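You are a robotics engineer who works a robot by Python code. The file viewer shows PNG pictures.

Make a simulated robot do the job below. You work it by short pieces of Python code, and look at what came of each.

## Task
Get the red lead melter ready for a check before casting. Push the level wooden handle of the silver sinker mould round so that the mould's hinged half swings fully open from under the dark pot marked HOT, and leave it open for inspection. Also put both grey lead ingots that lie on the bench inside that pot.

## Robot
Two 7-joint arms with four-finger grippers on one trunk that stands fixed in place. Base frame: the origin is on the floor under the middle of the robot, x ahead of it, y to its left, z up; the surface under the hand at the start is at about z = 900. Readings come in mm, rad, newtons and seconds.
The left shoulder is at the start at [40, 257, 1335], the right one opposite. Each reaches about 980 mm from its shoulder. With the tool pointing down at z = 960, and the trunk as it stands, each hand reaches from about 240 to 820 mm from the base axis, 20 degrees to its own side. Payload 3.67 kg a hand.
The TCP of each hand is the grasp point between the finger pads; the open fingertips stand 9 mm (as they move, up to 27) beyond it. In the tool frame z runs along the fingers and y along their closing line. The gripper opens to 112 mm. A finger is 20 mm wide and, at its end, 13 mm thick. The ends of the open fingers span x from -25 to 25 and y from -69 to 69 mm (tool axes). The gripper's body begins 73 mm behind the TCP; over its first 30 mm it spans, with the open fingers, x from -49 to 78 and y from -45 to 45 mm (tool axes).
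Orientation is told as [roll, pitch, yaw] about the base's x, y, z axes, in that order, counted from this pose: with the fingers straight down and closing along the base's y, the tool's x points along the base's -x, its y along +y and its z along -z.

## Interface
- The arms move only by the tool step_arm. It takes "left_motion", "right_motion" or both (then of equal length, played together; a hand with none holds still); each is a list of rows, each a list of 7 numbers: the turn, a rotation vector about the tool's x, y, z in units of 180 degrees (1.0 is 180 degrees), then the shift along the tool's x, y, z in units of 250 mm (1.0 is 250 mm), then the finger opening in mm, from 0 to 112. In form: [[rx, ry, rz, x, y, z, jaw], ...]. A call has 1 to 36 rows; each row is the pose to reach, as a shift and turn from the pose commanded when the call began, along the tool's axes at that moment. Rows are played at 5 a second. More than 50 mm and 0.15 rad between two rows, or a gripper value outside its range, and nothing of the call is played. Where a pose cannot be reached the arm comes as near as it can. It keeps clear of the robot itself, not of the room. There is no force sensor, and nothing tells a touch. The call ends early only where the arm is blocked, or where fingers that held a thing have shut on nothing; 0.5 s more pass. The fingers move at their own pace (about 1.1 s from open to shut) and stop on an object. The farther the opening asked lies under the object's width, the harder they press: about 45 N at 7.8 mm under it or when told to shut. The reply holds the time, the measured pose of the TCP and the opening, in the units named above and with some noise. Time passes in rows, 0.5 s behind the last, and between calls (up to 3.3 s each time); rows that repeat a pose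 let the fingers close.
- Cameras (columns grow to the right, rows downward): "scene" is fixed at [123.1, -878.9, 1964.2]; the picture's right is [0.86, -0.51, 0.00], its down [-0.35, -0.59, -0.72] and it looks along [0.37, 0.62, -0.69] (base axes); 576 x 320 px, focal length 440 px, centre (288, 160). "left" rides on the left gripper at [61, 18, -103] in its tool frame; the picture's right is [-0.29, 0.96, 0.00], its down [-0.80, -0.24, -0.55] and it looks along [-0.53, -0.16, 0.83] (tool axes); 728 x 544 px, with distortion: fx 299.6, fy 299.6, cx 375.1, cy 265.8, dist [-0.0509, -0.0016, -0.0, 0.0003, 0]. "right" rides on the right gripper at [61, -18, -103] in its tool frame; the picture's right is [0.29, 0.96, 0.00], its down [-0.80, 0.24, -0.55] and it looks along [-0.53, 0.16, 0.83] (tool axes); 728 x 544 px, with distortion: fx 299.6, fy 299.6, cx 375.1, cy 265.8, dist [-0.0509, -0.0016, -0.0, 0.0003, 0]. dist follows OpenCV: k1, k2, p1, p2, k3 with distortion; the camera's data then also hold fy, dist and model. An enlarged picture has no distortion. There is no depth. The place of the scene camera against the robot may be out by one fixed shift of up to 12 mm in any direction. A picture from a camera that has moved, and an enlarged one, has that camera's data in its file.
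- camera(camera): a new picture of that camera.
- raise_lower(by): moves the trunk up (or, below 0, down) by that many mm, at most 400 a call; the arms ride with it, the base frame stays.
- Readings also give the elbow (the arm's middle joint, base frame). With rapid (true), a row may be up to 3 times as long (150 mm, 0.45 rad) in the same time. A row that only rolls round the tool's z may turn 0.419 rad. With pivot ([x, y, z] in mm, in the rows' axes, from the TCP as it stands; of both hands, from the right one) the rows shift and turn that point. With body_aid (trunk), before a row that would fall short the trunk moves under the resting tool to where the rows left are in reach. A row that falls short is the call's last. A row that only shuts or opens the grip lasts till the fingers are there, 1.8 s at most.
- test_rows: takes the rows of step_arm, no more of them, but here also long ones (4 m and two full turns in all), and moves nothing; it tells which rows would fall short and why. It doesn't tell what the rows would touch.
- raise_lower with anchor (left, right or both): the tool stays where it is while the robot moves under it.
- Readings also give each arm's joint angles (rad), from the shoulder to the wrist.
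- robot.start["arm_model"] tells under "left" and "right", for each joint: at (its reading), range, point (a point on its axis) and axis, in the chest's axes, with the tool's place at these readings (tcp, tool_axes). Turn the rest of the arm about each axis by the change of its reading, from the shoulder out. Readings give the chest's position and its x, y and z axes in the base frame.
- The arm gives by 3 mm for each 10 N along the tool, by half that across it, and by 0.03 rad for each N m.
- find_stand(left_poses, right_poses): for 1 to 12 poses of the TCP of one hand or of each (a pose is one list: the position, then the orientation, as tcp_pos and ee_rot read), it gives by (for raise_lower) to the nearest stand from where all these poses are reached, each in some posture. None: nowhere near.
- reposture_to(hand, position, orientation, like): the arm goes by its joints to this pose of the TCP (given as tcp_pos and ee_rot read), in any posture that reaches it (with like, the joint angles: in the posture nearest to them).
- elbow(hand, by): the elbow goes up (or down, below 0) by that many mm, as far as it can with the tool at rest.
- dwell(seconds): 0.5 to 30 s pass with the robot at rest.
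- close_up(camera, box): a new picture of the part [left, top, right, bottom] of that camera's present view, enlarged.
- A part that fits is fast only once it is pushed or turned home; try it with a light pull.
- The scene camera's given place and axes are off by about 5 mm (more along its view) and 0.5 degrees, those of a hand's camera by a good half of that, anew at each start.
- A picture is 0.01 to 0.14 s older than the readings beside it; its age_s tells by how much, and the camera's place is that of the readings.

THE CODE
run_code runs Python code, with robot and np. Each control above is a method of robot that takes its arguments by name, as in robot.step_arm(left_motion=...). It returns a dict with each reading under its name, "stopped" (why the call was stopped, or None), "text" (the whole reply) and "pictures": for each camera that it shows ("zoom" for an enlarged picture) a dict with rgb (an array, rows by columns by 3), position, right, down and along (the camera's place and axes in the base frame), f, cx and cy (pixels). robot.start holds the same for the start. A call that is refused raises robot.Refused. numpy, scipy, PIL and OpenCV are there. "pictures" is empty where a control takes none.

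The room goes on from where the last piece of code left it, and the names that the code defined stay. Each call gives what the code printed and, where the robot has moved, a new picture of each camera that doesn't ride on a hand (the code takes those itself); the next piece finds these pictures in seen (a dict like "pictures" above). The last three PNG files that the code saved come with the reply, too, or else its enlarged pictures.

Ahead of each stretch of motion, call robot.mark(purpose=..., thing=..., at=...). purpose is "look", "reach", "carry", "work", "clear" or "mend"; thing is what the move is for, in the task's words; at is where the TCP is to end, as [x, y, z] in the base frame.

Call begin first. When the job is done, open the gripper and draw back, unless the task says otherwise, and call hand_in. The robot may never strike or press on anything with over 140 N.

Request:
begin()

```text
The code runs in /workdir/runs/start0.
time: 0.0
left_tcp_pos: [491.1, 131.7, 1392.3]
left_ee_rot: [0.0, 0.0, 0.003]
left_grip_width: 112.2
left_joint angles: [1.887, 0.665, -1.267, 1.719, 1.918, -2.009, 1.173]
left_elbow: [320.8, 448.4, 1437.5]
right_tcp_pos: [459.4, -217.3, 1460.8]
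right_ee_rot: [0.0, 0.002, 0.001]
right_grip_width: 111.9
right_joint angles: [-0.33, 2.436, 0.876, 1.71, -0.71, 1.73, -2.398]
right_elbow: [149.6, -466.1, 1596.9]
trunk travel left (down, up): [-455.0, 59.0]
chest position: [6.4, -0.6, 1332.9]
chest axes: [[1.0, 0.0, -0.0042], [0.0, 1.0, 0.0003], [0.0042, -0.0003, 1.0]]
at 0 s; pictures: scene
```

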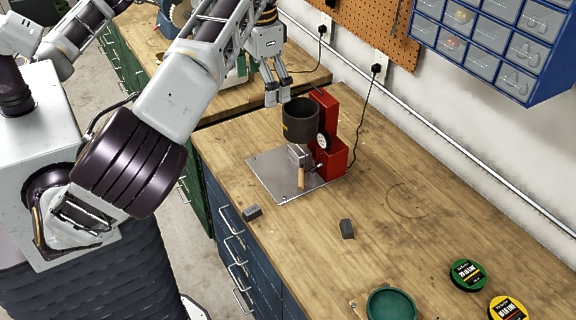

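```python
from PIL import Image
import json
print(robot.start.keys())
def save(p,name):
    Image.fromarray(np.asarray(p['rgb']).astype(np.uint8)).save(name)
def info(p):
    return {k:(v if k!='rgb' else v.shape) for k,v in p.items()}
print(info(robot.start['pictures']['scene']))
z=robot.close_up(camera='scene',box=[230,75,380,250])
print(z['text']); Z0=z['pictures']['zoom']; print(info(Z0)); save(Z0,'z0.png')
l=robot.camera(camera='left'); L0=l['pictures']['left']; print(info(L0)); save(L0,'l0.png')
r=robot.camera(camera='right'); R0=r['pictures']['right']; print(info(R0)); save(R0,'r0.png')
print(robot.start['arm_model'])
```

```text
dict_keys(['stopped', 'text', 'time', 'left_tcp_pos', 'left_ee_rot', 'left_grip_width', 'left_joint angles', 'left_elbow', 'right_tcp_pos', 'right_ee_rot', 'right_grip_width', 'right_joint angles', 'right_elbow', 'trunk travel left (down, up)', 'chest position', 'chest axes', 'pictures', 'arm_model'])
{'position': array([ 123.1, -878.9, 1964.2]), 'right': array([ 0.8578, -0.514 ,  0.    ]), 'down': array([-0.3541, -0.591 , -0.7248]), 'along': array([ 0.3726,  0.6218, -0.6889]), 'f': 439.6, 'cx': 288.0, 'cy': 160.0, 'age_s': 0.106, 'rgb': (320, 576, 3)}
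1.83 times; it has an f, cx and cy of its own
{'position': array([ 123.1, -878.9, 1964.2]), 'right': array([ 0.8578, -0.514 ,  0.    ]), 'down': array([-0.3541, -0.591 , -0.7248]), 'along': array([ 0.3726,  0.6218, -0.6889]), 'f': 803.8, 'cx': 256.9, 'cy': 155.4, 'age_s': 0.106, 'rgb': (320, 576, 3)}
{'position': array([ 430.2,  149.7, 1494.8]), 'right': array([ 2.866e-01,  9.580e-01, -8.000e-04]), 'down': array([ 0.7985, -0.2385,  0.5528]), 'along': array([ 0.5294, -0.1591, -0.8333]), 'f': 299.6, 'cx': 375.1, 'cy': 265.8, 'fy': 299.6, 'dist': array([-0.0509, -0.0016, -0.    ,  0.0003,  0.    ]), 'model': 'radial', 'age_s': 0.041, 'rgb': (544, 728, 3)}
{'position': array([ 399.1, -234.7, 1565.7]), 'right': array([-2.892e-01,  9.573e-01, -3.000e-04]), 'down': array([0.7973, 0.241 , 0.5534]), 'along': array([ 0.5297,  0.1598, -0.833 ]), 'f': 299.6, 'cx': 375.1, 'cy': 265.8, 'fy': 299.6, 'dist': array([-0.0509, -0.0016, -0.    ,  0.0003,  0.    ]), 'model': 'radial', 'age_s': 0.049, 'rgb': (544, 728, 3)}
{'left': {'at': [1.8867, 0.66427, -1.26676, 1.71897, 1.91847, -2.00905, 1.17321], 'range': [[-1.15192, 2.96706], [-0.40143, 2.56563], [-2.56563, 2.56563], [0.03491, 2.51327], [-2.86234, 2.86234], [-2.00713, 2.00713], [-3.00197, 3.00197]], 'point': [[34.4, 181.4, 1.0], [34.4, 256.9, 1.0], [113.2, 321.9, 27.1], [312.1, 449.3, 103.2], [382.9, 358.8, 168.0], [477.6, 132.2, 284.2], [478.0, 132.2, 229.2]], 'axis': [[0.0, -1.0, 0.0003], [-0.3146, 0.0003, 0.9492], [-0.7474, -0.6165, -0.2475], [0.4753, -0.2359, -0.8476], [-0.3487, 0.834, -0.4277], [-0.9214, -0.3886, -0.0066], [-0.0075, 0.0008, 1.0]], 'slides': [False, False, False, False, False, False, False], 'tcp': [479.2, 132.1, 62.7], 'tool_axes': [[-1.0, -0.0015, -0.0075], [-0.0015, 1.0, -0.0008], [0.0075, -0.0008, -1.0]]}, 'right':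 {'at': [-0.32952, 2.43596, 0.87546, 1.71042, -0.70983, 1.73032, -2.39738], 'range': [[-1.15192, 2.96706], [-0.40143, 2.56563], [-2.56563, 2.56563], [0.03491, 2.51327], [-2.86234, 2.86234], [-2.00713, 2.00713], [-3.00197, 3.00197]], 'point': [[34.4, -180.7, 1.1], [34.4, -256.2, 1.1], [60.1, -324.5, 77.2], [144.7, -465.2, 263.3], [248.6, -397.8, 308.6], [445.6, -216.0, 353.2], [446.0, -216.0, 298.2]], 'axis': [[0.0, -1.0, 0.0003], [-0.9475, 0.0001, 0.3196], [0.2433, -0.6484, 0.7214], [-0.5948, 0.4878, 0.639], [0.7249, 0.669, 0.164], [-0.6776, 0.7354, -0.0051], [0.0073, -0.0002, -1.0]], 'slides': [False, False, False, False, False, False, False], 'tcp': [447.2, -216.0, 131.7], 'tool_axes': [[-1.0, -0.0004, -0.0073], [-0.0004, 1.0, -0.0002], [0.0073, -0.0002, -1.0]]}}
at 0 s; pictures: z0.png, l0.png, r0.png
```

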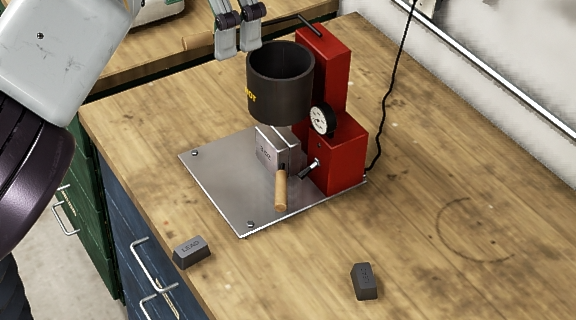

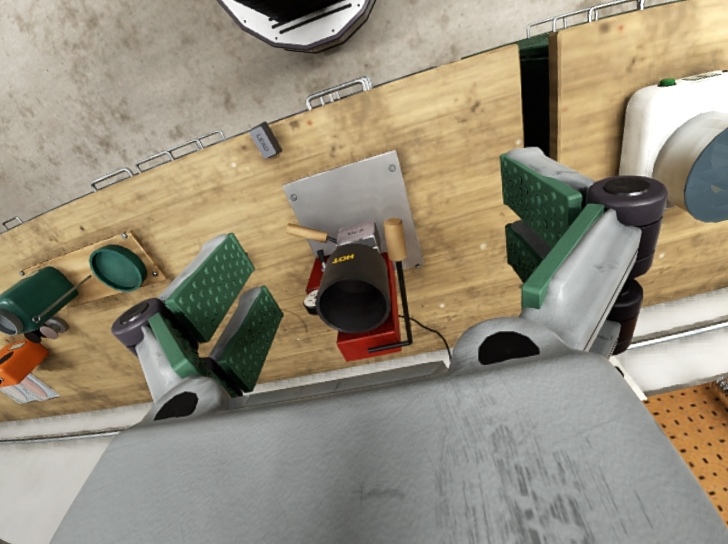

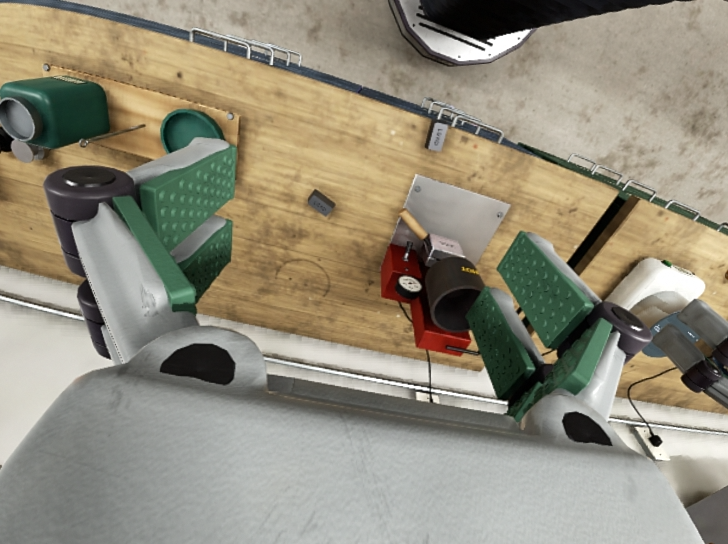

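```python
z=robot.close_up(camera='scene',box=[270,135,345,200]); Z1=z['pictures']['zoom']; print(z['text'],info(Z1)); save(Z1,'z1.png')
z=robot.close_up(camera='left',box=[270,190,440,370]); ZL=z['pictures']['zoom']; print(z['text'],info(ZL)); save(ZL,'zl.png')
z=robot.close_up(camera='right',box=[370,185,510,345]); ZR=z['pictures']['zoom']; print(z['text'],info(ZR)); save(ZR,'zr.png')
```

```text
4.92 times; it has an f, cx and cy of its own {'position': array([ 123.1, -878.9, 1964.2]), 'right': array([ 0.8578, -0.514 ,  0.    ]), 'down': array([-0.3541, -0.591 , -0.7248]), 'along': array([ 0.3726,  0.6218, -0.6889]), 'f': 2164.2, 'cx': 192.0, 'cy': 123.1, 'age_s': 0.106, 'rgb': (320, 576, 3)}
2.98 times; it has an f, cx and cy of its own {'position': array([ 430.2,  149.7, 1494.8]), 'right': array([ 2.866e-01,  9.580e-01, -8.000e-04]), 'down': array([ 0.7985, -0.2385,  0.5528]), 'along': array([ 0.5294, -0.1591, -0.8333]), 'f': 892.8, 'cx': 425.1, 'cy': 228.0, 'age_s': 0.041, 'rgb': (543, 728, 3)}
3.34 times; it has an f, cx and cy of its own {'position': array([ 399.1, -234.7, 1565.7]), 'right': array([-2.892e-01,  9.573e-01, -3.000e-04]), 'down': array([0.7973, 0.241 , 0.5534]), 'along': array([ 0.5297,  0.1598, -0.833 ]), 'f': 1002.1, 'cx': 143.6, 'cy': 273.9, 'age_s': 0.049, 'rgb': (543, 728, 3)}
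at 0 s; pictures: z1.png, zl.png, zr.png
```

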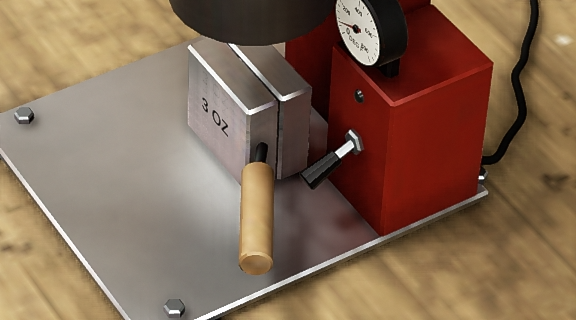

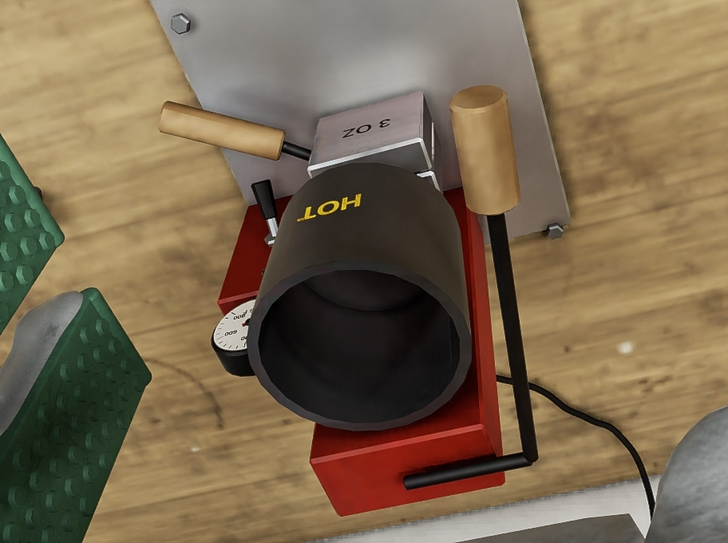

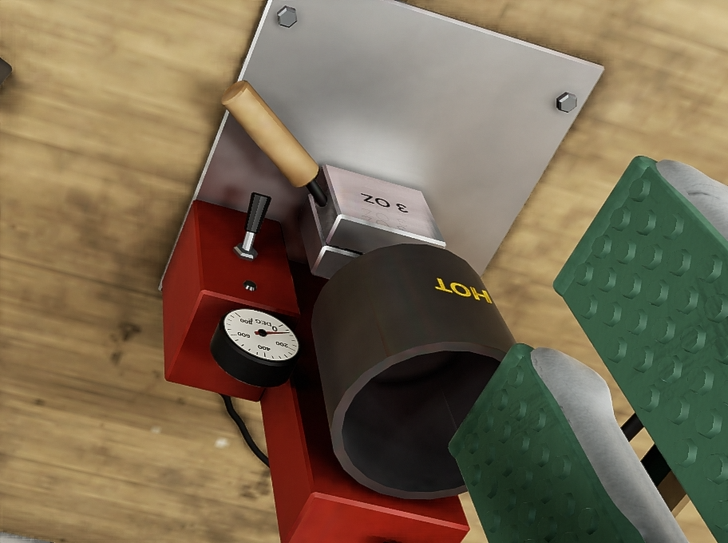

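```python
z=robot.close_up(camera='left',box=[280,200,400,290]); ZL2=z['pictures']['zoom']; print(z['text'],info(ZL2)); save(ZL2,'zl2.png')
z=robot.close_up(camera='right',box=[380,195,500,285]); ZR2=z['pictures']['zoom']; print(z['text'],info(ZR2)); save(ZR2,'zr2.png')
z=robot.close_up(camera='scene',box=[260,80,356,134]); Z2=z['pictures']['zoom']; print(z['text'],info(Z2)); save(Z2,'z2.png')
```

```text
5.99 times; it has an f, cx and cy of its own {'position': array([ 430.2,  149.7, 1494.8]), 'right': array([ 2.866e-01,  9.580e-01, -8.000e-04]), 'down': array([ 0.7985, -0.2385,  0.5528]), 'along': array([ 0.5294, -0.1591, -0.8333]), 'f': 1794.1, 'cx': 576.2, 'cy': 397.3, 'age_s': 0.041, 'rgb': (543, 728, 3)}
5.96 times; it has an f, cx and cy of its own {'position': array([ 399.1, -234.7, 1565.7]), 'right': array([-2.892e-01,  9.573e-01, -3.000e-04]), 'down': array([0.7973, 0.241 , 0.5534]), 'along': array([ 0.5297,  0.1598, -0.833 ]), 'f': 1786.9, 'cx': -27.5, 'cy': 427.1, 'age_s': 0.049, 'rgb': (543, 728, 3)}
5.93 times; it has an f, cx and cy of its own {'position': array([ 123.1, -878.9, 1964.2]), 'right': array([ 0.8578, -0.514 ,  0.    ]), 'down': array([-0.3541, -0.591 , -0.7248]), 'along': array([ 0.3726,  0.6218, -0.6889]), 'f': 2605.0, 'cx': 169.5, 'cy': 474.1, 'age_s': 0.106, 'rgb': (320, 576, 3)}
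at 0 s; pictures: zl2.png, zr2.png, z2.png
```

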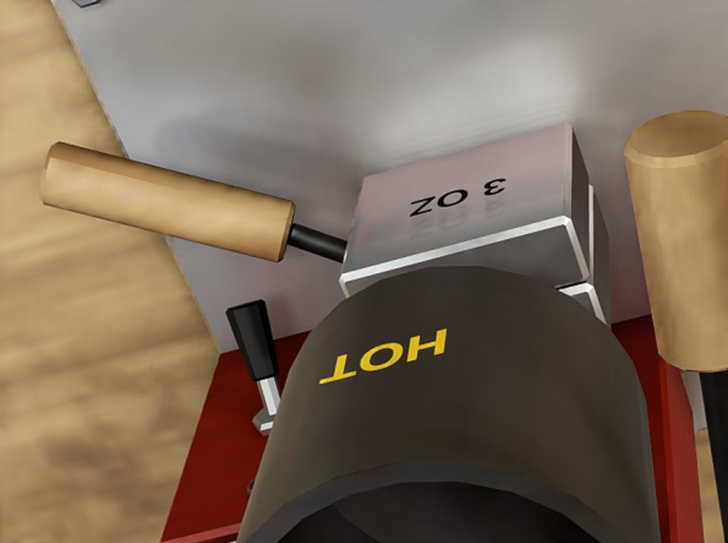

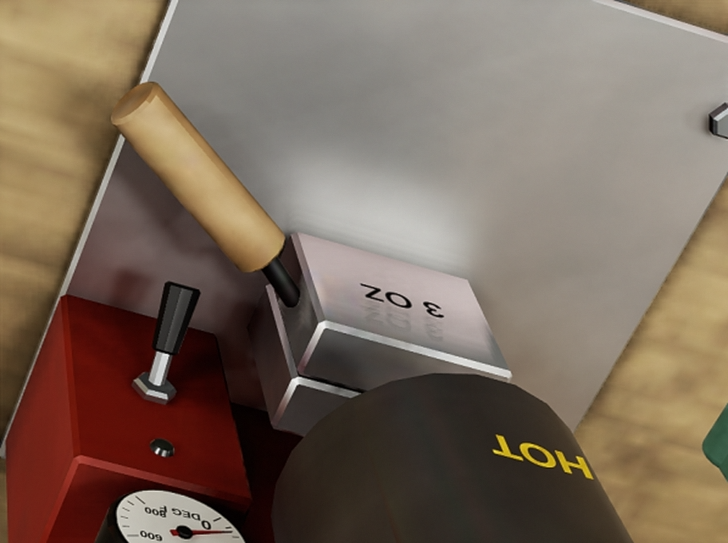

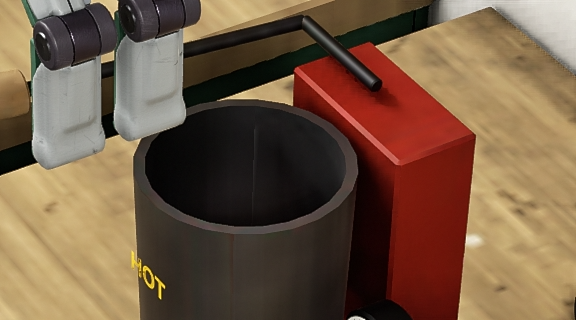

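```python
import cv2
np.set_printoptions(precision=1,suppress=True,linewidth=160)
def ray(p,u,v):
    if 'dist' in p and p.get('dist') is not None:
        K=np.array([[p['f'],0,p['cx']],[0,p.get('fy',p['f']),p['cy']],[0,0,1]])
        x,y=cv2.undistortPoints(np.array([[[u,v]]],float),K,np.array(p['dist'],float))[0,0]
    else:
        x=(u-p['cx'])/p['f']; y=(v-p['cy'])/p['f']
    d=np.array(p['along'])+x*np.array(p['right'])+y*np.array(p['down'])
    return np.array(p['position'],float),d/np.linalg.norm(d)
def proj(p,X):
    X=np.asarray(X,float); d=X-np.array(p['position'])
    zz=d@np.array(p['along']); x=d@np.array(p['right'])/zz; y=d@np.array(p['down'])/zz
    if 'dist' in p and p.get('dist') is not None:
        k1,k2,p1,p2,k3=p['dist']; r2=x*x+y*y; s=1+k1*r2+k2*r2*r2+k3*r2**3
        x,y=x*s+2*p1*x*y+p2*(r2+2*x*x), y*s+p1*(r2+2*y*y)+2*p2*x*y
    return np.stack([p['cx']+p['f']*x,p['cy']+p['f']*y],-1)
def tri(*obs):
    A=np.zeros((3,3)); b=np.zeros(3); rs=[]
    for p,u,v in obs:
        o,d=ray(p,u,v); M=np.eye(3)-np.outer(d,d); A+=M; b+=M@o; rs.append((o,M))
    X=np.linalg.solve(A,b)
    return X,np.array([np.linalg.norm(M@(X-o)) for o,M in rs])
def onz(p,u,v,z):
    o,d=ray(p,u,v); return o+d*(z-o[2])/d[2]
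print('mould top front right',tri((ZL2,341,277),(ZR2,323,323),(Z1,249,112)), tri((ZL2,341,277),(ZR2,323,323)))
print('mould top front left',tri((ZL2,568,219),(ZR2,511,374),(Z1,190,47)), tri((ZL2,568,219),(ZR2,511,374)))
print('mould bot front right',tri((ZL2,363,178),(ZR2,296,233)))
print('mould bot front left',tri((ZL2,570,123),(ZR2,469,279),(Z1,189,122)),tri((ZL2,570,123),(ZR2,469,279)))
print('handle end',tri((ZL2,48,174),(ZR2,134,103),(Z1,256,264)),tri((ZL2,48,174),(ZR2,134,103)))
print('handle start',tri((ZL2,287,232),(ZR2,264,251),(Z1,258,168)),tri((ZL2,287,232),(ZR2,264,251)))
print('rod root',tri((ZR2,291,299),(Z1,262,147)))
print('switch tip',tri((ZL2,245,306),(ZR2,182,287),(Z1,308,181)))
print('switch root',tri((ZL2,272,422),(ZR2,154,388),(Z1,354,143)))
print('bolt FR',tri((ZL,180,23),(ZR,287,16),(Z1,174,307)),tri((ZL,180,23),(ZR,287,16)))
print('bolt FL',tri((L0,392,169),(ZR,567,102),(Z1,24,115)))
print('lever elbow',tri((ZL,532,459),(Z2,304,20)))
print('lever root',tri((ZL,408,482),(Z2,376,85)))
print('col top back right',tri((ZL,339,515),(Z2,475,135)))
print('col top front right',tri((ZL,311,460),(Z2,399,164),(ZR,314,494)))
z=robot.close_up(camera='right',box=[378,90,498,180]); ZRa=z['pictures']['zoom']; save(ZRa,'zra.png')
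z=robot.close_up(camera='right',box=[262,158,382,248]); ZRb=z['pictures']['zoom']; save(ZRb,'zrb.png')
z=robot.close_up(camera='left',box=[205,95,325,185]); ZLa=z['pictures']['zoom']; save(ZLa,'zla.png')
```

```text
mould top front right (array([687.2,  -8.6, 985.6]), array([1.1, 2.8, 2.8])) (array([688.4,  -9. , 980.5]), array([0.7, 0.7]))
mould top front left (array([688. ,  68.8, 984.5]), array([0.5, 2.4, 2.3])) (array([688.4,  69. , 981.4]), array([1.1, 1.1]))
mould bot front right (array([687.7,  -8.8, 908.8]), array([1.1, 1.1]))
mould bot front left (array([687. ,  69. , 913.6]), array([1.1, 3.7, 2.9])) (array([687.9,  69.3, 908.1]), array([1.9, 1.9]))
handle end (array([637.5, -99.2, 951.5]), array([1.4, 2.9, 1.7])) (array([ 638.8, -100.2,  946.5]), array([1.5, 1.5]))
handle start (array([680.9, -30.1, 954.1]), array([1.4, 4.2, 3.7])) (array([682.4, -30.8, 947. ]), array([1.5, 1.5]))
rod root (array([691.9, -18. , 961.8]), array([1.3, 1.3]))
switch tip (array([704.6, -55.2, 952.7]), array([1. , 3. , 2.6]))
switch root (array([740.2, -56.3, 972.4]), array([1.2, 2.3, 1.2]))
bolt FR (array([591.3, -74.5, 912.6]), array([1.8, 3.7, 2.3])) (array([592.6, -75.7, 905.3]), array([1.7, 1.7]))
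bolt FL (array([591.6, 133.5, 916.1]), array([2.2, 3.2, 1.3]))
lever elbow (array([ 792.8,  100.3, 1173.2]), array([2.5, 2.5]))
lever root (array([ 793.1,   32.1, 1171.7]), array([2.7, 2.7]))
col top back right (array([ 821.4,  -18.4, 1160.4]), array([2.9, 2.9]))
col top front right (array([ 774.3,  -18.6, 1159.3]), array([2.4, 3.2, 1.5]))
at 0 s; pictures: zra.png, zrb.png, zla.png
```

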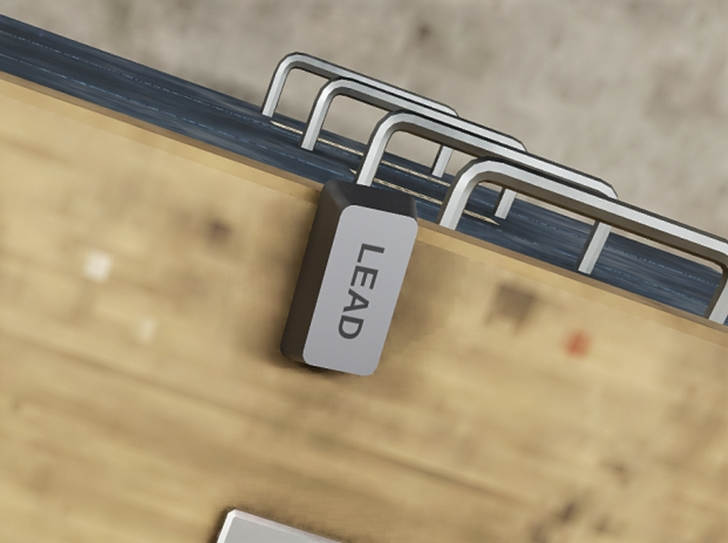

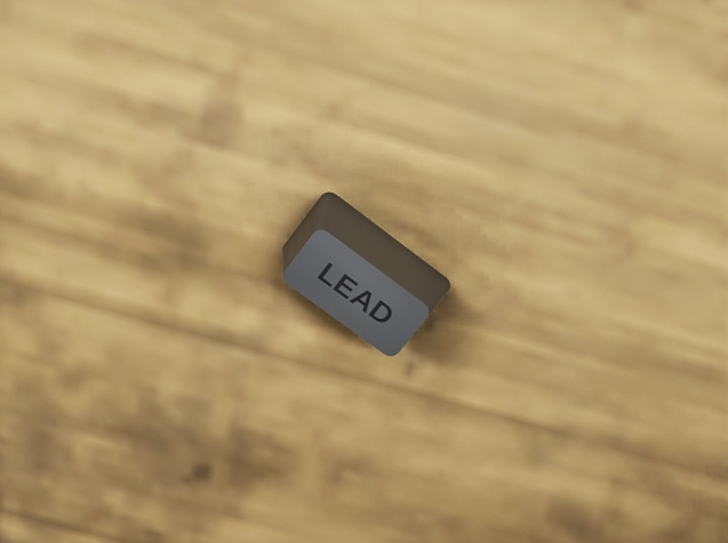

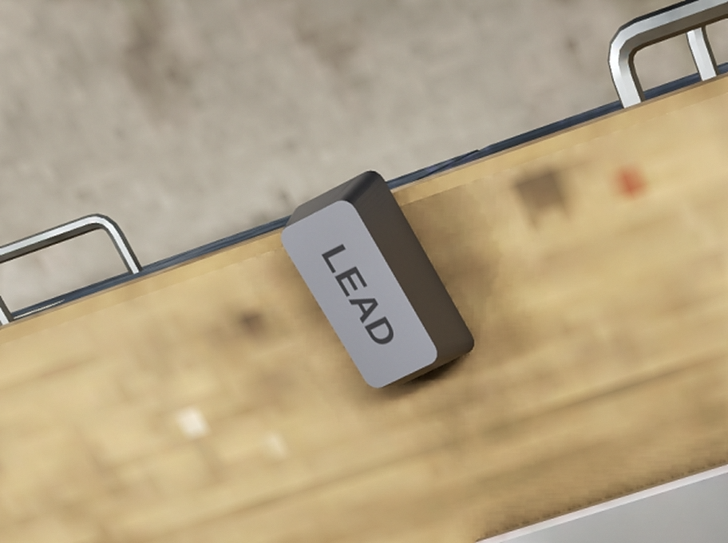

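```python
z=robot.close_up(camera='scene',box=[204,186,300,240]); ZSa=z['pictures']['zoom']; save(ZSa,'zsa.png')
z=robot.close_up(camera='scene',box=[299,202,395,256]); ZSb=z['pictures']['zoom']; save(ZSb,'zsb.png')
z=robot.close_up(camera='left',box=[305,265,425,355]); ZLp=z['pictures']['zoom']; save(ZLp,'zlp.png')
print('red spot',tri((ZRa,577,344),(ZLa,629,182)))
print('white spot',tri((ZRa,97,266),(ZLa,192,422)))
print('dark spot',tri((ZRa,218,229),(ZLa,249,322)))
print('ingot a top centre',tri((ZRa,360,290),(ZLa,359,293)))
print('L',tri((ZRa,383,247),(ZLa,345,245)))
```

```text
red spot (array([470.8,  10.7, 897.2]), array([2.3, 2.3]))
white spot (array([ 497.5, -166.7,  892.9]), array([2.3, 2.3]))
dark spot (array([ 473.4, -129.5,  894.9]), array([2.7, 2.7]))
ingot a top centre (array([474.1, -79.1, 921.2]), array([2.2, 2.2]))
L (array([459.7, -76.8, 920.1]), array([2.8, 2.8]))
at 0 s; pictures: zsa.png, zsb.png, zlp.png
```

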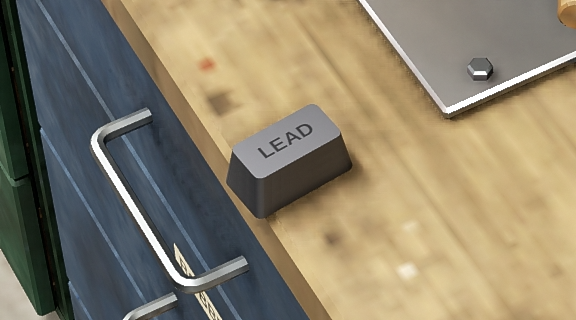

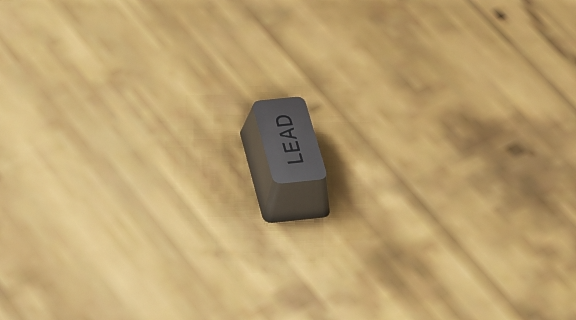

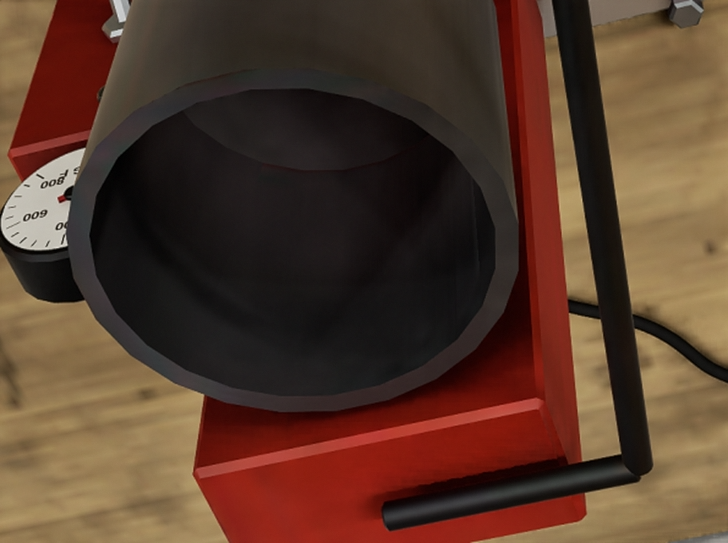

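```python
from scipy.optimize import least_squares
from scipy.spatial.transform import Rotation as Rot, Slerp
def which(p):
    pos=np.array(p['position'])
    if np.linalg.norm(pos-Z0['position'])<5: return 0
    if np.linalg.norm(pos-L0['position'])<5: return 1
    return 2
pts={
'mTFR':[(ZL2,341,277),(ZR2,323,323),(Z1,249,112)],
'mTFL':[(ZL2,568,219),(ZR2,511,374),(Z1,190,47)],
'mBFR':[(ZL2,363,178),(ZR2,296,233)],
'mBFL':[(ZL2,570,123),(ZR2,469,279),(Z1,189,122)],
'hend':[(ZL2,48,174),(ZR2,134,103),(Z1,256,264)],
'boltFR':[(ZL,180,23),(ZR,287,16),(Z1,174,307),(ZSa,480,67)],
'boltFL':[(L0,392,169),(ZR,567,102),(Z1,24,115)],
'lev':[(ZLp,637,465),(Z2,304,20)],
'levroot':[(ZLp,388,516),(Z2,376,85)],
'colTFR':[(ZLp,195,472),(Z2,399,164),(ZR,314,494)],
'colTFL':[(ZLp,542,403),(Z2,296,68)],
'red':[(ZRa,577,344),(ZLa,629,182),(ZSa,207,65)],
'white':[(ZRa,97,266),(ZLa,192,422),(ZSa,407,270)],
'dark':[(ZRa,218,229),(ZLa,249,322),(ZSa,334,239)],
'ia':[(ZRa,360,290),(ZLa,359,293),(ZSa,287,141)],
'ib':[(ZRb,356,292),(ZSb,289,140)],
'plateFR':[(ZRa,232,511),(ZSa,447,114)],
'swtip':[(ZL2,245,306),(ZR2,182,287),(Z1,308,181)],
'boxTFR':[(ZR2,76,458),(Z1,392,104),(ZLp,10,154)],
}
def corr(p,c):
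    q=dict(p); R=Rot.from_rotvec(c[3:6]).as_matrix()
    q['position']=np.array(p['position'])+c[:3]
    for k in('right','down','along'): q[k]=R@np.array(p[k])
    return q
names=list(pts)
X0=np.concatenate([np.zeros(18)]+[tri(*pts[n])[0] for n in names])
sig=np.array([8,8,8,.009,.009,.009]+[3,3,3,.006,.006,.006]*2)
def res(x):
    r=list(x[:18]/sig)
    for i,n in enumerate(names):
        X=x[18+3*i:21+3*i]
        for p,u,v in pts[n]:
            w=which(p); r+=list((proj(corr(p,x[6*w:6*w+6]),X)-[u,v])/2.0)
    return np.array(r)
s=least_squares(res,X0,x_scale='jac'); C=s.x[:18].reshape(3,6)
print(C[:,:3],np.degrees(C[:,3:])*10,np.sqrt(np.mean(s.fun**2)))
P={n:s.x[18+3*i:21+3*i] for i,n in enumerate(names)}
for n in names: print(n,P[n])
def cc(p): return corr(p,C[which(p)])
def tric(*obs): return tri(*[(cc(p),u,v) for p,u,v in obs])
print('hstart',tric((ZL2,287,232),(ZR2,264,251)))
za=P['ia'][2]
print('A top',[onz(cc(ZRa),u,v,za) for u,v in[(343,203),(421,219),(373,378),(299,362)]])
print('A top',[onz(cc(ZLa),u,v,za) for u,v in[(279,230),(350,196),(440,359),(372,392)]])
zb=P['ib'][2]
print('B top',[onz(cc(ZRb),u,v,zb) for u,v in[(320,226),(432,308),(393,360),(281,277)]])
print('B top',[onz(cc(ZSb),u,v,zb) for u,v in[(251,100),(303,96),(327,178),(273,184)]])
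zt=P['red'][2]
print('B bot',[onz(cc(ZRb),u,v,zt) for u,v in[(327,189),(454,282),(281,250)]],[onz(cc(ZSb),u,v,zt) for u,v in[(240,130),(264,224),(331,217)]])
print('A bot',[onz(cc(ZLa),u,v,zt) for u,v in[(377,167),(477,348)]],[onz(cc(ZSa),u,v,zt) for u,v in[(225,181),(258,221),(355,168)]])
def fitcirc(obs,z0):
    def r(x):
        return [np.linalg.norm(onz(cc(p),u,v,x[2])[:2]-x[:2])-x[3] for p,u,v in obs]
    s=least_squares(r,[710,30,z0,50]); return s.x,np.abs(s.fun).max()
print('inner',fitcirc([(ZLp,u,v) for u,v in[(90,235),(130,141),(222,92),(340,96),(440,141),(495,250),(450,340),(310,397),(190,370),(110,300)]]+[(Z2,u,v) for u,v in[(146,165),(245,106),(345,165),(243,227),(180,214),(310,213),(310,119)]],1130))
print('outer',fitcirc([(ZLp,u,v) for u,v in[(68,235),(115,129),(255,68),(405,94),(490,163),(519,250),(470,350),(310,412),(178,384)]]+[(Z2,u,v) for u,v in[(135,165),(245,99),(357,165),(243,235)]],1130))
```

```text
[[ 0.9 -2.5 -1.2]
 [-1.1  0.3  3.3]
 [ 0.9  0.  -3.1]] [[-2.1  0.4  0.8]
 [-1.5  1.2 -1.1]
 [-1.  -1.4 -0.6]] 0.30328931934996145
mTFR [688.5 -11.6 980.8]
mTFL [689.7  66.6 979.3]
mBFR [687.8 -11.5 909. ]
mBFL [688.8  66.9 906.9]
hend [ 638.2 -102.8  947.9]
boltFR [591.9 -78.  908.2]
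boltFL [593.1 132.9 907.4]
lev [ 794.1   97.5 1168.3]
levroot [ 794.2   28.1 1168.4]
colTFR [ 775.   -21.9 1156.8]
colTFL [ 776.4   76.7 1156.5]
red [470.8   8.3 896.9]
white [ 496.7 -168.4  897.1]
dark [ 473.1 -131.7  897.5]
ia [473.9 -81.5 922.9]
ib [ 688.5 -280.3  923.3]
plateFR [563.9 -91.3 900.1]
swtip [705.7 -58.6 948.4]
boxTFR [ 745.   -92.4 1026.1]
hstart (array([682.2, -33.4, 947.5]), array([0.4, 0.4]))
A top [array([450.3, -97.9, 922.9]), array([447.2, -70.6, 922.9]), array([499.5, -65.3, 922.9]), array([502.1, -92.6, 922.9])]
A top [array([449.9, -96.4, 922.9]), array([447.6, -70.3, 922.9]), array([499.5, -66.1, 922.9]), array([502.5, -92.4, 922.9])]
B top [array([ 666.4, -298.1,  923.3]), array([ 686.4, -251.1,  923.3]), array([ 712. , -261.1,  923.3]), array([ 690.7, -308.7,  923.3])]
B top [array([ 687.2, -249.8,  923.3]), array([ 711.4, -261.2,  923.3]), array([ 690.7, -308.7,  923.3]), array([ 665.7, -298. ,  923.3])]
B bot [array([ 662.1, -300.8,  896.9]), array([ 684.9, -245.7,  896.9]), array([ 691.6, -313.7,  896.9])] [array([ 685.2, -246.8,  896.9]), array([ 661.1, -300.8,  896.9]), array([ 692.3, -314.4,  896.9])]
A bot [array([443.3, -67.7, 896.9]), array([503.1, -62.1, 896.9])] [array([442.9, -69. , 896.9]), array([ 445.8, -101.2,  896.9]), array([505.3, -96. , 896.9])]
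inner (array([ 713.2,   27.3, 1148.4,   52. ]), np.float64(1.2688003512654547))
outer (array([ 713.8,   27.3, 1148. ,   58. ]), np.float64(0.8179111204231972))
at 0 s; pictures: none, as the robot has not moved
```

```python
pot=np.array([713.5,27.3])
def oncyl(p,u,v,r,far=True):
    o,d=ray(cc(p),u,v); oo=o[:2]-pot; a=d[:2]@d[:2]; b=2*oo@d[:2]; c=oo@oo-r*r
    t=(-b+(1 if far else -1)*np.sqrt(b*b-4*a*c))/(2*a); return o+t*d
print('floor',[oncyl(ZLp,u,v,52) for u,v in[(310,171),(225,150),(410,153)]])
print('pot bottom',[oncyl(Z1,u,v,58,False) for u,v in[(255,45),(200,34),(305,35)]],oncyl(ZL2,450,266,58,False),oncyl(ZR2,440,374,58,False))
def ony(p,u,v,y):
    o,d=ray(cc(p),u,v); return o+d*(y-o[1])/d[1]
print('lever rod',ony(Z2,190,48,98),ony(Z2,108,68,98),ony(Z2,28,92,98))
print('lever',ony(ZL,493,205,98),ony(ZL,478,99,98))
print('split',tric((ZR2,298,376),(Z1,279,100)), onz(cc(ZL2),589,283,980),onz(cc(Z1),311,91,980),onz(cc(ZL2),590,186,907))
# finger geometry in tool frame by mirror symmetry
camT=dict(R0); camT.update(position=np.array([61,-18,-103.]),right=np.array([0.289,0.957,0]),down=np.array([-0.797,0.241,-0.553]),along=np.array([-0.53,0.16,0.833]))
camM=dict(camT); M=np.array([1,-1,1.])
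for k in('position','right','down','along'): camM[k]=camT[k]*M
def sym(a,b): return tri((camM,*a),(camT,*b))
print('knuckle',sym((88,180),(627,315)))
print('pivot',sym((198,366),(587,429)))
print('pad tip near',sym((236,146),(521,232)))
print('pad tip far',sym((234,197),(497,268)))
print('pad base near',sym((141,186),(592,307)))
z=robot.close_up(camera='right',box=[20,120,320,400]); ZF1=z['pictures']['zoom']; save(ZF1,'zf1.png')
z=robot.close_up(camera='right',box=[608,285,728,405]); ZF2=z['pictures']['zoom']; save(ZF2,'zf2.png')
z=robot.close_up(camera='scene',box=[170,0,370,112]); ZF3=z['pictures']['zoom']; save(ZF3,'zf3.png')
```

```text
floor [array([ 762.3,    9.4, 1050.7]), array([ 746. ,  -13.3, 1051.6]), array([ 763.2,   42.5, 1052.3])]
pot bottom [array([ 684.6,  -23. , 1051.1]), array([ 660.3,    4.2, 1050.8]), array([ 717.4,  -30.6, 1050.5])] [ 657.4   42.  1053.2] [ 659.6    5.9 1053.3]
lever rod [ 722.8   98.  1175.5] [ 673.    98.  1180.6] [ 625.8   98.  1182.6]
lever [758.8  98.  968.9] [742.6  98.  830.1]
split (array([712.4, -11.9, 981.4]), array([0.4, 0.4])) [714.3  66.4 980. ] [735.9 -14.2 980. ] [715.4  66.6 907. ]
knuckle (array([ 22.4,  77.8, -35.4]), array([0.6, 0.6]))
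pivot (array([ 23.3,  31.1, -78. ]), array([0.2, 0.2]))
pad tip near (array([22.2, 62. , 15.7]), array([0.5, 0.5]))
pad tip far (array([ 0.8, 62. , 16.7]), array([0.1, 0.1]))
pad base near (array([ 21. ,  67.9, -31.4]), array([0.5, 0.5]))
at 0 s; pictures: zf1.png, zf2.png, zf3.png
```

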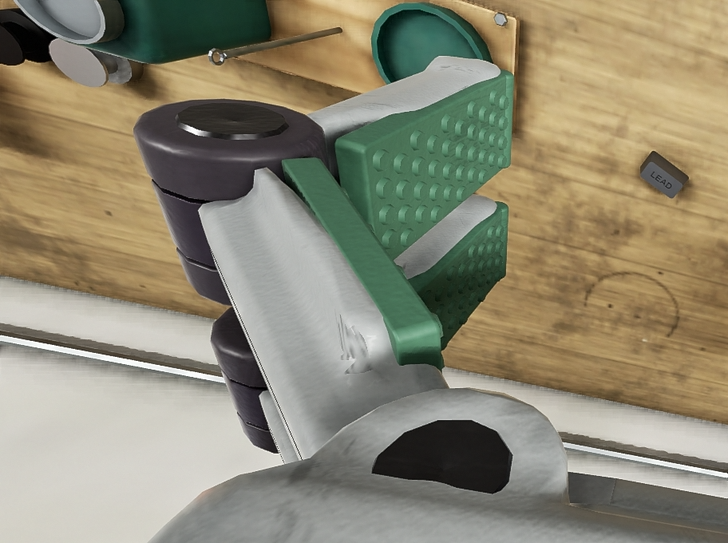

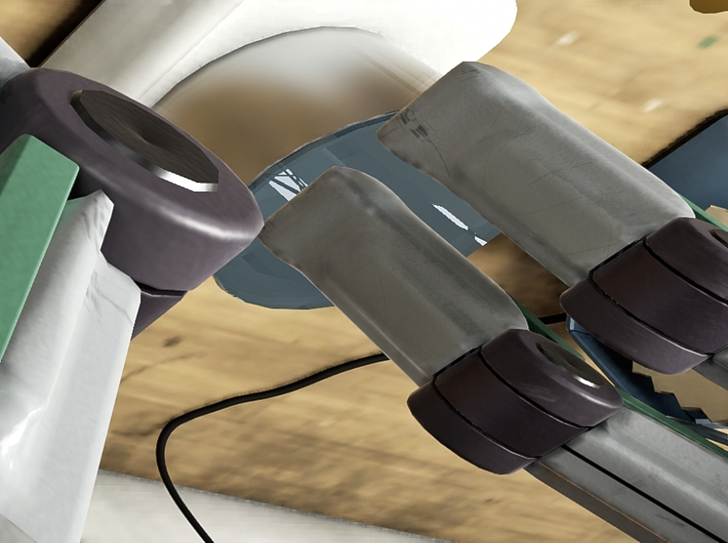

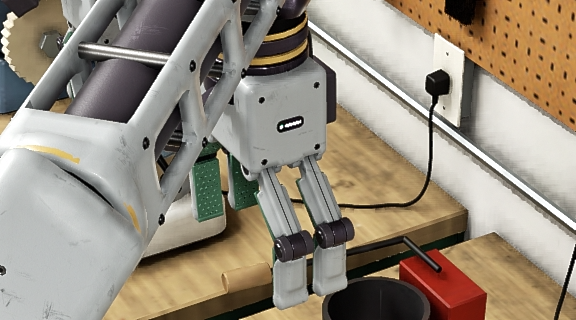

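```python
print('lever tip',tric((ZL,478,99),(ZF3,231,282)))
RD=np.diag([-1.,1,-1])
def Rof(rpy): return Rot.from_euler('xyz',rpy).as_matrix()@RD
def rpy_of(R): return Rot.from_matrix(R@RD).as_euler('xyz')
def Ryt(yaw,tilt=0):  # tilt>0: body leans toward tool +x, fingers point the other way
    return Rot.from_euler('z',yaw,degrees=True).as_matrix()@Rot.from_euler('y',-tilt,degrees=True).as_matrix()@RD
cmd={'p':np.array(robot.start['right_tcp_pos'],float),'R':Rof([0,0.001,0.0005]),'j':112.}
def rows_of(poses,c=None):
    c=c or cmd; out=[]
    for p,R,j in poses:
        out.append(list(Rot.from_matrix(c['R'].T@R).as_rotvec()/np.pi)+list(c['R'].T@(np.array(p)-c['p'])/250)+[float(j)])
    return [[float(x) for x in r] for r in out]
last=None
def play(poses):
    global last
    r=robot.step_arm(right_motion=rows_of(poses)); last=r
    cmd.update(p=np.array(poses[-1][0],float),R=poses[-1][1],j=poses[-1][2])
    m=np.array(r['right_tcp_pos']); 
    print('stopped',r['stopped'],'t',r['time'],'meas',m,'err',m-cmd['p'],'rot err mrad',1000*Rot.from_matrix(Rof(r['right_ee_rot'])@cmd['R'].T).as_rotvec(),'grip',r['right_grip_width'],'elbow',r['right_elbow'],'q',r['right_joint angles'])
    if r['stopped']: print(r['text'])
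    return r
def timed(fn,vmax=40,wmax=0.12,ramp=3,nmin=2):
    # fn(s)->(p,R,j); rows with a soft start and end
    ss=np.linspace(0,1,401); ps=[fn(s) for s in ss]
    d=[max(np.linalg.norm(a[0]-b[0])/vmax,Rot.from_matrix(a[1].T@b[1]).magnitude()/wmax,1e-9) for a,b in zip(ps[:-1],ps[1:])]
    L=np.concatenate([[0],np.cumsum(d)])
    n=nmin
    while True:
        w=np.array([min(1,(i+0.7)/ramp,(n-i-0.3)/ramp) for i in range(n)])
        if w.sum()>=L[-1]: break
        n+=1
    u=np.cumsum(w)/w.sum()*L[-1]
    return [fn(float(np.interp(x,L,ss))) for x in u]
def bez(ctrl,s):
    c=[np.array(x,float) for x in ctrl]
    while len(c)>1: c=[a*(1-s)+b*s for a,b in zip(c[:-1],c[1:])]
    return c[0]
def sm(s,a,b):
    t=np.clip((s-a)/(b-a),0,1); return t*t*(3-2*t)
def lin(s,a,b): return float(np.clip((s-a)/(b-a),0,1))
def curve(ctrl,R1,j1,rs=(0,1),js=(0,1),c=None):
    c=c or cmd; p0,Ra,j0=c['p'].copy(),c['R'].copy(),c['j']
    rv=Rot.from_matrix(Ra.T@R1).as_rotvec()
    return lambda s:(bez([p0]+list(ctrl),s),Ra@Rot.from_rotvec(rv*lin(s,*rs)).as_matrix(),j0+(j1-j0)*lin(s,*js))
H=np.array([713.5,67.5]); hend=P['hend'][:2]; hst=np.array([682.2,-33.4])
hd=(hend-hst)/np.linalg.norm(hend-hst); hn=np.array([-hd[1],hd[0]]); yaw0=np.degrees(np.arctan2(hd[1],hd[0]))+180
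print(hd,hn,yaw0)
TILT=25; ZP=958
def pushpose(th,gap=0,dz=0):
    q=hend-hd*24+hn*(24+gap)
    a=np.radians(-th); Rz=np.array([[np.cos(a),-np.sin(a)],[np.sin(a),np.cos(a)]])
    xy=H+Rz@(q-H)
    return np.array([xy[0],xy[1],ZP+dz]),Ryt(yaw0-th,TILT),0.
pre=pushpose(0,10); print(pre)
above=(pre[0]-pre[1][:,2]*90,pre[1],0.)
t=robot.test_rows(right_motion=rows_of([above,pre]+[pushpose(th) for th in range(0,131,10)]))
print(t['text'])
for th in(0,45,90,110,130): print(th,pushpose(th)[0])
t=robot.test_rows(right_motion=rows_of([above,pre]+[pushpose(th) for th in range(0,101,25)]+[pushpose(100,10,70),([474,-81.5,1000],Ryt(5),60),([474,-81.5,928],Ryt(5),60),([560,-81.5,1200],Ryt(5),60),([713.5,27.3,1200],Ryt(0),60),([713.5,27.3,1085],Ryt(0),60)]))
print(t['text'])
```

```text
lever tip (array([ 587.7,  123.9, 1166.8]), array([2.8, 2.8]))
[-0.5 -0.8] [ 0.8 -0.5] 57.62522081262496
(array([ 679.8, -100.7,  958. ]), array([[-0.5, -0.8,  0.2],
       [-0.8,  0.5,  0.4],
       [-0.4,  0. , -0.9]]), 0.0)
right hand would fall short: row 1, 2, 3, 4, 5, 6, 7, 8, 9, 10, 11, 12, 13, 14, 15, 16 (row 1: joint 1, 7 at its end (1 is at the shoulder); short by 114.0 mm and 0.262 rad; no clear posture reaches the last pose from here; it does with the tool turned by [0.454, -0.209, 0.157] rad about the base axes; with body_aid the robot looks for a place from which the rows are in reach)
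0 [671.3 -95.4 958. ]
45 [568.5 -17.8 958. ]
90 [550.6 109.7 958. ]
110 [574.9 162.8 958. ]
130 [615.8 204.5 958. ]
right hand would fall short: row 1, 2, 3, 4, 5, 6, 7, 8, 9, 10, 11, 12, 13 (row 1: joint 1, 7 at its end (1 is at the shoulder); short by 114.0 mm and 0.262 rad; another posture of the arm reaches the last pose; with body_aid the robot looks for a place from which the rows are in reach)
at 0 s; pictures: scene
```

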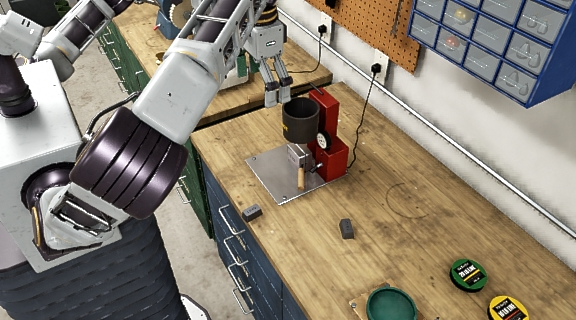

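```python
np.set_printoptions(precision=2,suppress=True,linewidth=170)
AM=robot.start['arm_model']; CH=np.array(robot.start['chest position']); CA=np.array(robot.start['chest axes']).T
def fk(h,q,full=False):
    m=AM[h]; R=np.eye(3); t=np.zeros(3); pts=[]; axs=[]
    for i in range(7):
        a=np.array(m['axis'][i]); a=a/np.linalg.norm(a); p=np.array(m['point'][i])
        pts.append(CH+CA@(R@p+t)); axs.append(CA@R@a)
        Ri=Rot.from_rotvec(a*(q[i]-m['at'][i])).as_matrix(); ti=p-Ri@p
        t=R@ti+t; R=R@Ri
    p=CH+CA@(R@np.array(m['tcp'])+t); Rt=CA@R@np.array(m['tool_axes']).T
    return (p,Rt,np.array(pts),np.array(axs)) if full else (p,Rt)
def ik(h,p,R,q0,it=60,centre=0.0):
    q=np.array(q0,float); rg=np.array(AM[h]['range'])
    for k in range(it):
        pp,RR,pt,ax=fk(h,q,True)
        e=np.concatenate([(np.array(p)-pp)/300,Rot.from_matrix(R@RR.T).as_rotvec()])
        J=np.vstack([np.cross(ax,pp-pt).T/300,ax.T])
        Jp=J.T@np.linalg.inv(J@J.T+1e-4*np.eye(6))
        dq=Jp@e
        if centre and k<it-8: dq+=(np.eye(7)-Jp@J)@(-centre*((q-rg.mean(1))/(np.ptp(rg,axis=1)/2))**3)
        elif np.linalg.norm(e)<1e-4: break
        dq*=min(1,0.3/max(1e-9,np.abs(dq).max()))
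        q=np.clip(q+dq,rg[:,0],rg[:,1])
    return q,np.linalg.norm(e)
for h in('left','right'): print(h,fk(h,AM[h]['at'])[0])
rng=np.random.default_rng(0)
for h in('right','left'):
    print(h); rg=np.array(AM[h]['range']); sols=[]
    for k in range(40):
        q,e=ik(h,above[0],above[1],rng.uniform(rg[:,0],rg[:,1]),80,0.3)
        if e<1e-3 and all(np.abs(q-s).max()>0.5 for s in sols): sols.append(q); print(q,fk(h,q,True)[2][3])
cl={'p':np.array(robot.start['left_tcp_pos'],float),'R':Rof([0,0,0.002]),'j':112.}
t=robot.test_rows(left_motion=rows_of([above,pre]+[pushpose(th) for th in range(0,131,10)],cl)); print(t['text'])
```

```text
left [ 485.86  131.48 1393.63]
right [ 454.15 -216.64 1462.66]
right
[ 1.16  0.74 -1.24  1.57 -1.77  1.19  2.9 ] [ 302.74 -470.11 1231.38]
[ 1.12  0.73 -1.19  1.57  1.35 -1.22 -0.25] [ 301.12 -467.72 1222.67]
left
every row is in reach
at 0 s; pictures: scene
```

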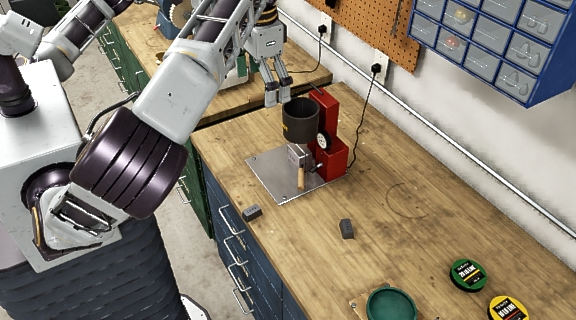

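```python
cr=cmd
A=np.array([474.5,-81.5]); B=np.array([688.6,-280.0])
def at(xy,z): return np.array([xy[0],xy[1],z])
seqA=lambda ya,yp:[(at(A,1000),Ryt(ya),60),(at(A,928),Ryt(ya),60),(at(A,1150),Ryt(ya),60),(at(pot,1220),Ryt(yp),60),(at(pot,1085),Ryt(yp),60),(at(pot,1220),Ryt(yp),60)]
seqB=lambda ya,yp:[(at(B,1050),Ryt(ya),60),(at(B,928),Ryt(ya),60),(at(B,1200),Ryt(ya),60),(at(pot,1220),Ryt(yp),60),(at(pot,1085),Ryt(yp),60),(at(pot,1220),Ryt(yp),60)]
print('L push+A',robot.test_rows(left_motion=rows_of([above,pre]+[pushpose(th) for th in range(0,101,25)]+[pushpose(100,10,70)]+seqA(5,0),cl))['text'])
print('R B -113',robot.test_rows(right_motion=rows_of(seqB(-113.5,-90),cr))['text'])
print('R B 66',robot.test_rows(right_motion=rows_of(seqB(66.5,90),cr))['text'])
print('R A 5',robot.test_rows(right_motion=rows_of(seqA(5,0),cr))['text'])
for nm,(p,R,_) in {'B66':seqB(66.5,0)[1],'B-113':seqB(-113.5,0)[1],'pot0':seqB(66.5,0)[4],'pot90':seqB(66.5,90)[4],'pot-90':seqB(66.5,-90)[4]}.items():
    h='right'; print(nm); rg=np.array(AM[h]['range']); sols=[]
    for k in range(30):
        q,e=ik(h,p,R,AM[h]['at'] if k==0 else rng.uniform(rg[:,0],rg[:,1]),80,0.0 if k==0 else 0.2)
        if k==0: print(' from now',q,e)
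        if e<5e-3 and all(np.abs(q-s).max()>0.5 for s in sols): sols.append(q); print(' ',q,fk(h,q,True)[2][3])
```

```text
L push+A every row is in reach
R B -113 right hand would fall short: row 1, 2, 3, 4, 5, 6 (row 1: joint 1, 2 at its end (1 is at the shoulder); short by 26.0 mm and 0.105 rad; another posture of the arm reaches the last pose; with body_aid the robot looks for a place from which the rows are in reach)
R B 66 right hand would fall short: row 1, 2, 3, 4, 5, 6 (row 1: joint 1, 7 at its end (1 is at the shoulder); short by 213.0 mm and 0.524 rad; another posture of the arm reaches the last pose; with body_aid the robot looks for a place from which the rows are in reach)
R A 5 right hand would fall short: row 1, 2, 3, 4, 5, 6 (row 1: joint 1, 2 at its end (1 is at the shoulder); short by 47.0 mm and 0.017 rad; another posture of the arm reaches the last pose; with body_aid the robot looks for a place from which the rows are in reach)
B66
 from now [-1.15  2.47  0.98  1.26 -1.16  1.06 -3.  ] 1.2116801423276742
  [ 0.71  0.1  -0.08  1.1   0.13 -1.8  -1.13] [ 292.52 -287.85 1088.27]
  [ 1.09  0.59 -1.19  1.1   1.17 -1.47 -0.7 ] [ 319.49 -427.75 1200.7 ]
  [ 1.29  0.62 -1.57  1.1  -1.7   1.33  2.48] [ 333.3  -435.89 1250.32]
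B-113
 from now [-1.15  2.57  0.59  1.19 -0.9   0.9  -0.77] 0.5379385815504588
  [ 0.83  0.42 -0.65  1.1   0.73 -1.67  2.29] [ 301.48 -382.84 1131.89]
  [ 1.31  0.62 -1.6   1.1  -1.68  1.31 -0.66] [ 334.33 -435.93 1254.09]
  [ 0.71 -0.    0.07  1.1  -0.05 -1.81  1.92] [ 293.21 -257.3  1087.02]
pot0
 from now [-1.15  2.57  1.1   1.16 -1.14  1.25 -2.26] 1.0896225753997053
  [ 1.56 -0.04 -1.65  0.67 -1.51  1.51 -2.43] [ 390.54 -209.31 1327.94]
  [ 1.34 -0.09 -1.05  0.67  1.   -1.7   0.66] [ 382.78 -196.41 1270.46]
pot90
 from now [-1.15  2.57  1.35  1.15 -1.19  1.36 -3.  ] 1.6100963268207624
  [ 1.43 -0.06 -1.3   0.67  1.26 -1.63 -0.87] [ 387.63 -205.75 1292.48]
  [ 1.56 -0.04 -1.66  0.67 -1.51  1.51  2.28] [ 390.52 -209.15 1328.47]
pot-90
 from now [-1.15  2.57  1.1   1.16 -1.14  1.25 -0.68] 1.0895390085229655
  [ 1.4  -0.06 -1.23  0.67  1.19 -1.65  2.26] [ 386.54 -203.87 1286.19]
  [ 1.56 -0.04 -1.66  0.67 -1.51  1.51 -0.86] [ 390.54 -209.35 1328.09]
at 0 s; pictures: scene
```

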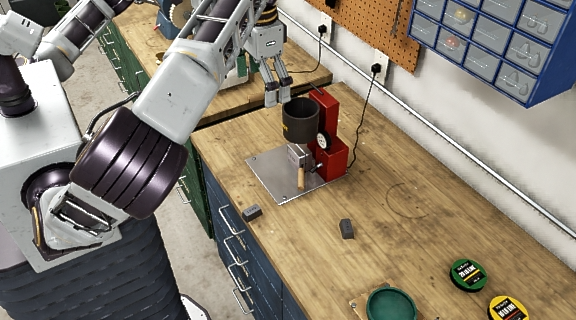

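```python
print(onz(cc(ZL),478,99,1168),onz(cc(ZL),493,195,1168),onz(cc(ZF3),231,282,1168),onz(cc(ZF3),272,271,1168), 'dial',tric((ZR2,183,533),(Z1,357,29)))
def segd(X,a,b):
    a=np.array(a,float);b=np.array(b,float); t=np.clip((X-a)@(b-a)/((b-a)@(b-a)),0,1); return np.linalg.norm(X-a-t[:,None]*(b-a),axis=1)
def boxd(X,lo,hi):
    d=np.maximum(np.array(lo)-X,X-np.array(hi)); return np.linalg.norm(np.maximum(d,0),axis=1)+np.minimum(d.max(1),0)
def potd(X):
    r=np.linalg.norm(X[:,:2]-pot,axis=1); d=np.stack([np.abs(r-55)-3,np.abs(X[:,2]-1098)-50],1); return np.linalg.norm(np.maximum(d,0),axis=1)+np.minimum(d.max(1),0)
OBS={'pot':potd,'lever':lambda X:np.minimum(np.minimum(segd(X,(794,98,1168),(588,124,1168))-4.5,segd(X,(645,117,1168),(588,124,1168))-13),segd(X,(794,98,1168),(794,28,1168))-4.5),
'col':lambda X:boxd(X,(775,-22,900),(823,77,1158)),'box':lambda X:boxd(X,(745,-93,900),(823,-22,1027)),'dial':lambda X:segd(X,(750,-57,1060),(765,-57,1060))-29,
'switch':lambda X:segd(X,(705,-58.5,948),(745,-58.5,970))-7,'bench':lambda X:boxd(X,(445,-1500,0),(1200,900,897)),'plate':lambda X:boxd(X,(563,-92,890),(830,148,902))}
def handpts(j):
    pts=[]; yk=j/2+14; zk=-80.5+np.sqrt(57**2-(yk-28)**2)
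    for sx in(-25,0,25):
        for sy in(-1,1):
            for z in np.linspace(zk+12,zk+51,5): pts.append((sx,sy*(j/2+13),z))
            for a in np.linspace(-1.5,1.5,5): pts.append((sx,sy*(yk+11*np.cos(a)),zk+11*np.sin(a)))
    for x in np.linspace(-49,78,7):
        for y in np.linspace(-45,45,5):
            for z in(-73,-100,-130,-160): pts.append((x,y,z))
    return np.array(pts)
def clear(h,poses,q,other=None,obs=None):
    obs=dict(obs or OBS); best={}
    if other is not None:
        oh,oq=other; op,oR,opt,_=fk(oh,oq,True); OP=op+handpts(112)@oR.T
        obs['other']=lambda X:np.minimum(np.min(np.linalg.norm(X[:,None]-OP[None],axis=2),1),np.minimum(segd(X,opt[3],opt[5])-65,segd(X,opt[5],op-150*oR[:,2])-55))
    for i,(p,R,j) in enumerate(poses):
        q,e=ik(h,p,R,q); _,_,pt,_=fk(h,q,True)
        hp=np.array(p)+handpts(j)@R.T
        fa=np.linspace(pt[3],pt[5],14); wr=np.linspace(pt[5],np.array(p)-150*R[:,2],4); ua=np.linspace(pt[1],pt[3],8)
        X=np.vstack([hp,fa,wr,ua]); rad=np.concatenate([np.zeros(len(hp)),np.linspace(85,60,14),np.full(4,55),np.full(8,85)])
        for n,f in obs.items():
            d=f(X)-rad; k=d.argmin()
            if n not in best or d[k]<best[n][0]: best[n]=(round(float(d[k])),i,'hand' if k<len(hp) else 'arm')
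    print(best); return q
ab=above[0]; zt_=above[1][:,2]
path1=timed(curve([(490,40,1260),ab-zt_*110+np.array([-50,20,0]),ab],above[1],0,rs=(0,0.9),js=(0,0.6),c=cl),vmax=42)
print(len(path1))
q=clear('left',path1,AM['left']['at'],('right',AM['right']['at']))
ca={'p':ab,'R':above[1],'j':0}
path2=timed(curve([pre[0]],pre[1],0,c=ca),vmax=25)
q=clear('left',path2,q)
q=clear('left',[pushpose(t) for t in range(0,121,5)],q); print(q)
print(robot.test_rows(left_motion=rows_of(path1,cl))['text'])
```

```text
[ 584.04  124.31 1168.  ] [ 629.84  118.84 1168.  ] [ 590.23  123.65 1168.  ] [ 637.64  118.9  1168.  ] dial (array([ 737.51,  -58.3 , 1067.53]), array([0.06, 0.06]))
15
{'pot': (78, 14, 'hand'), 'lever': (98, 5, 'hand'), 'col': (125, 14, 'hand'), 'box': (60, 14, 'hand'), 'dial': (60, 14, 'hand'), 'switch': (87, 14, 'hand'), 'bench': (109, 14, 'hand'), 'plate': (113, 14, 'hand'), 'other': (21, 7, 'arm')}
{'pot': (55, 6, 'hand'), 'lever': (94, 6, 'arm'), 'col': (88, 6, 'hand'), 'box': (34, 6, 'hand'), 'dial': (34, 6, 'hand'), 'switch': (13, 6, 'hand'), 'bench': (27, 6, 'hand'), 'plate': (25, 6, 'hand')}
{'pot': (55, 0, 'hand'), 'lever': (46, 19, 'arm'), 'col': (91, 0, 'hand'), 'box': (37, 0, 'hand'), 'dial': (34, 0, 'hand'), 'switch': (9, 0, 'hand'), 'bench': (27, 0, 'hand'), 'plate': (22, 1, 'hand')}
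[ 1.55  0.92 -1.96  1.73  1.65 -0.75 -0.35]
every row is in reach
at 0 s; pictures: scene
```

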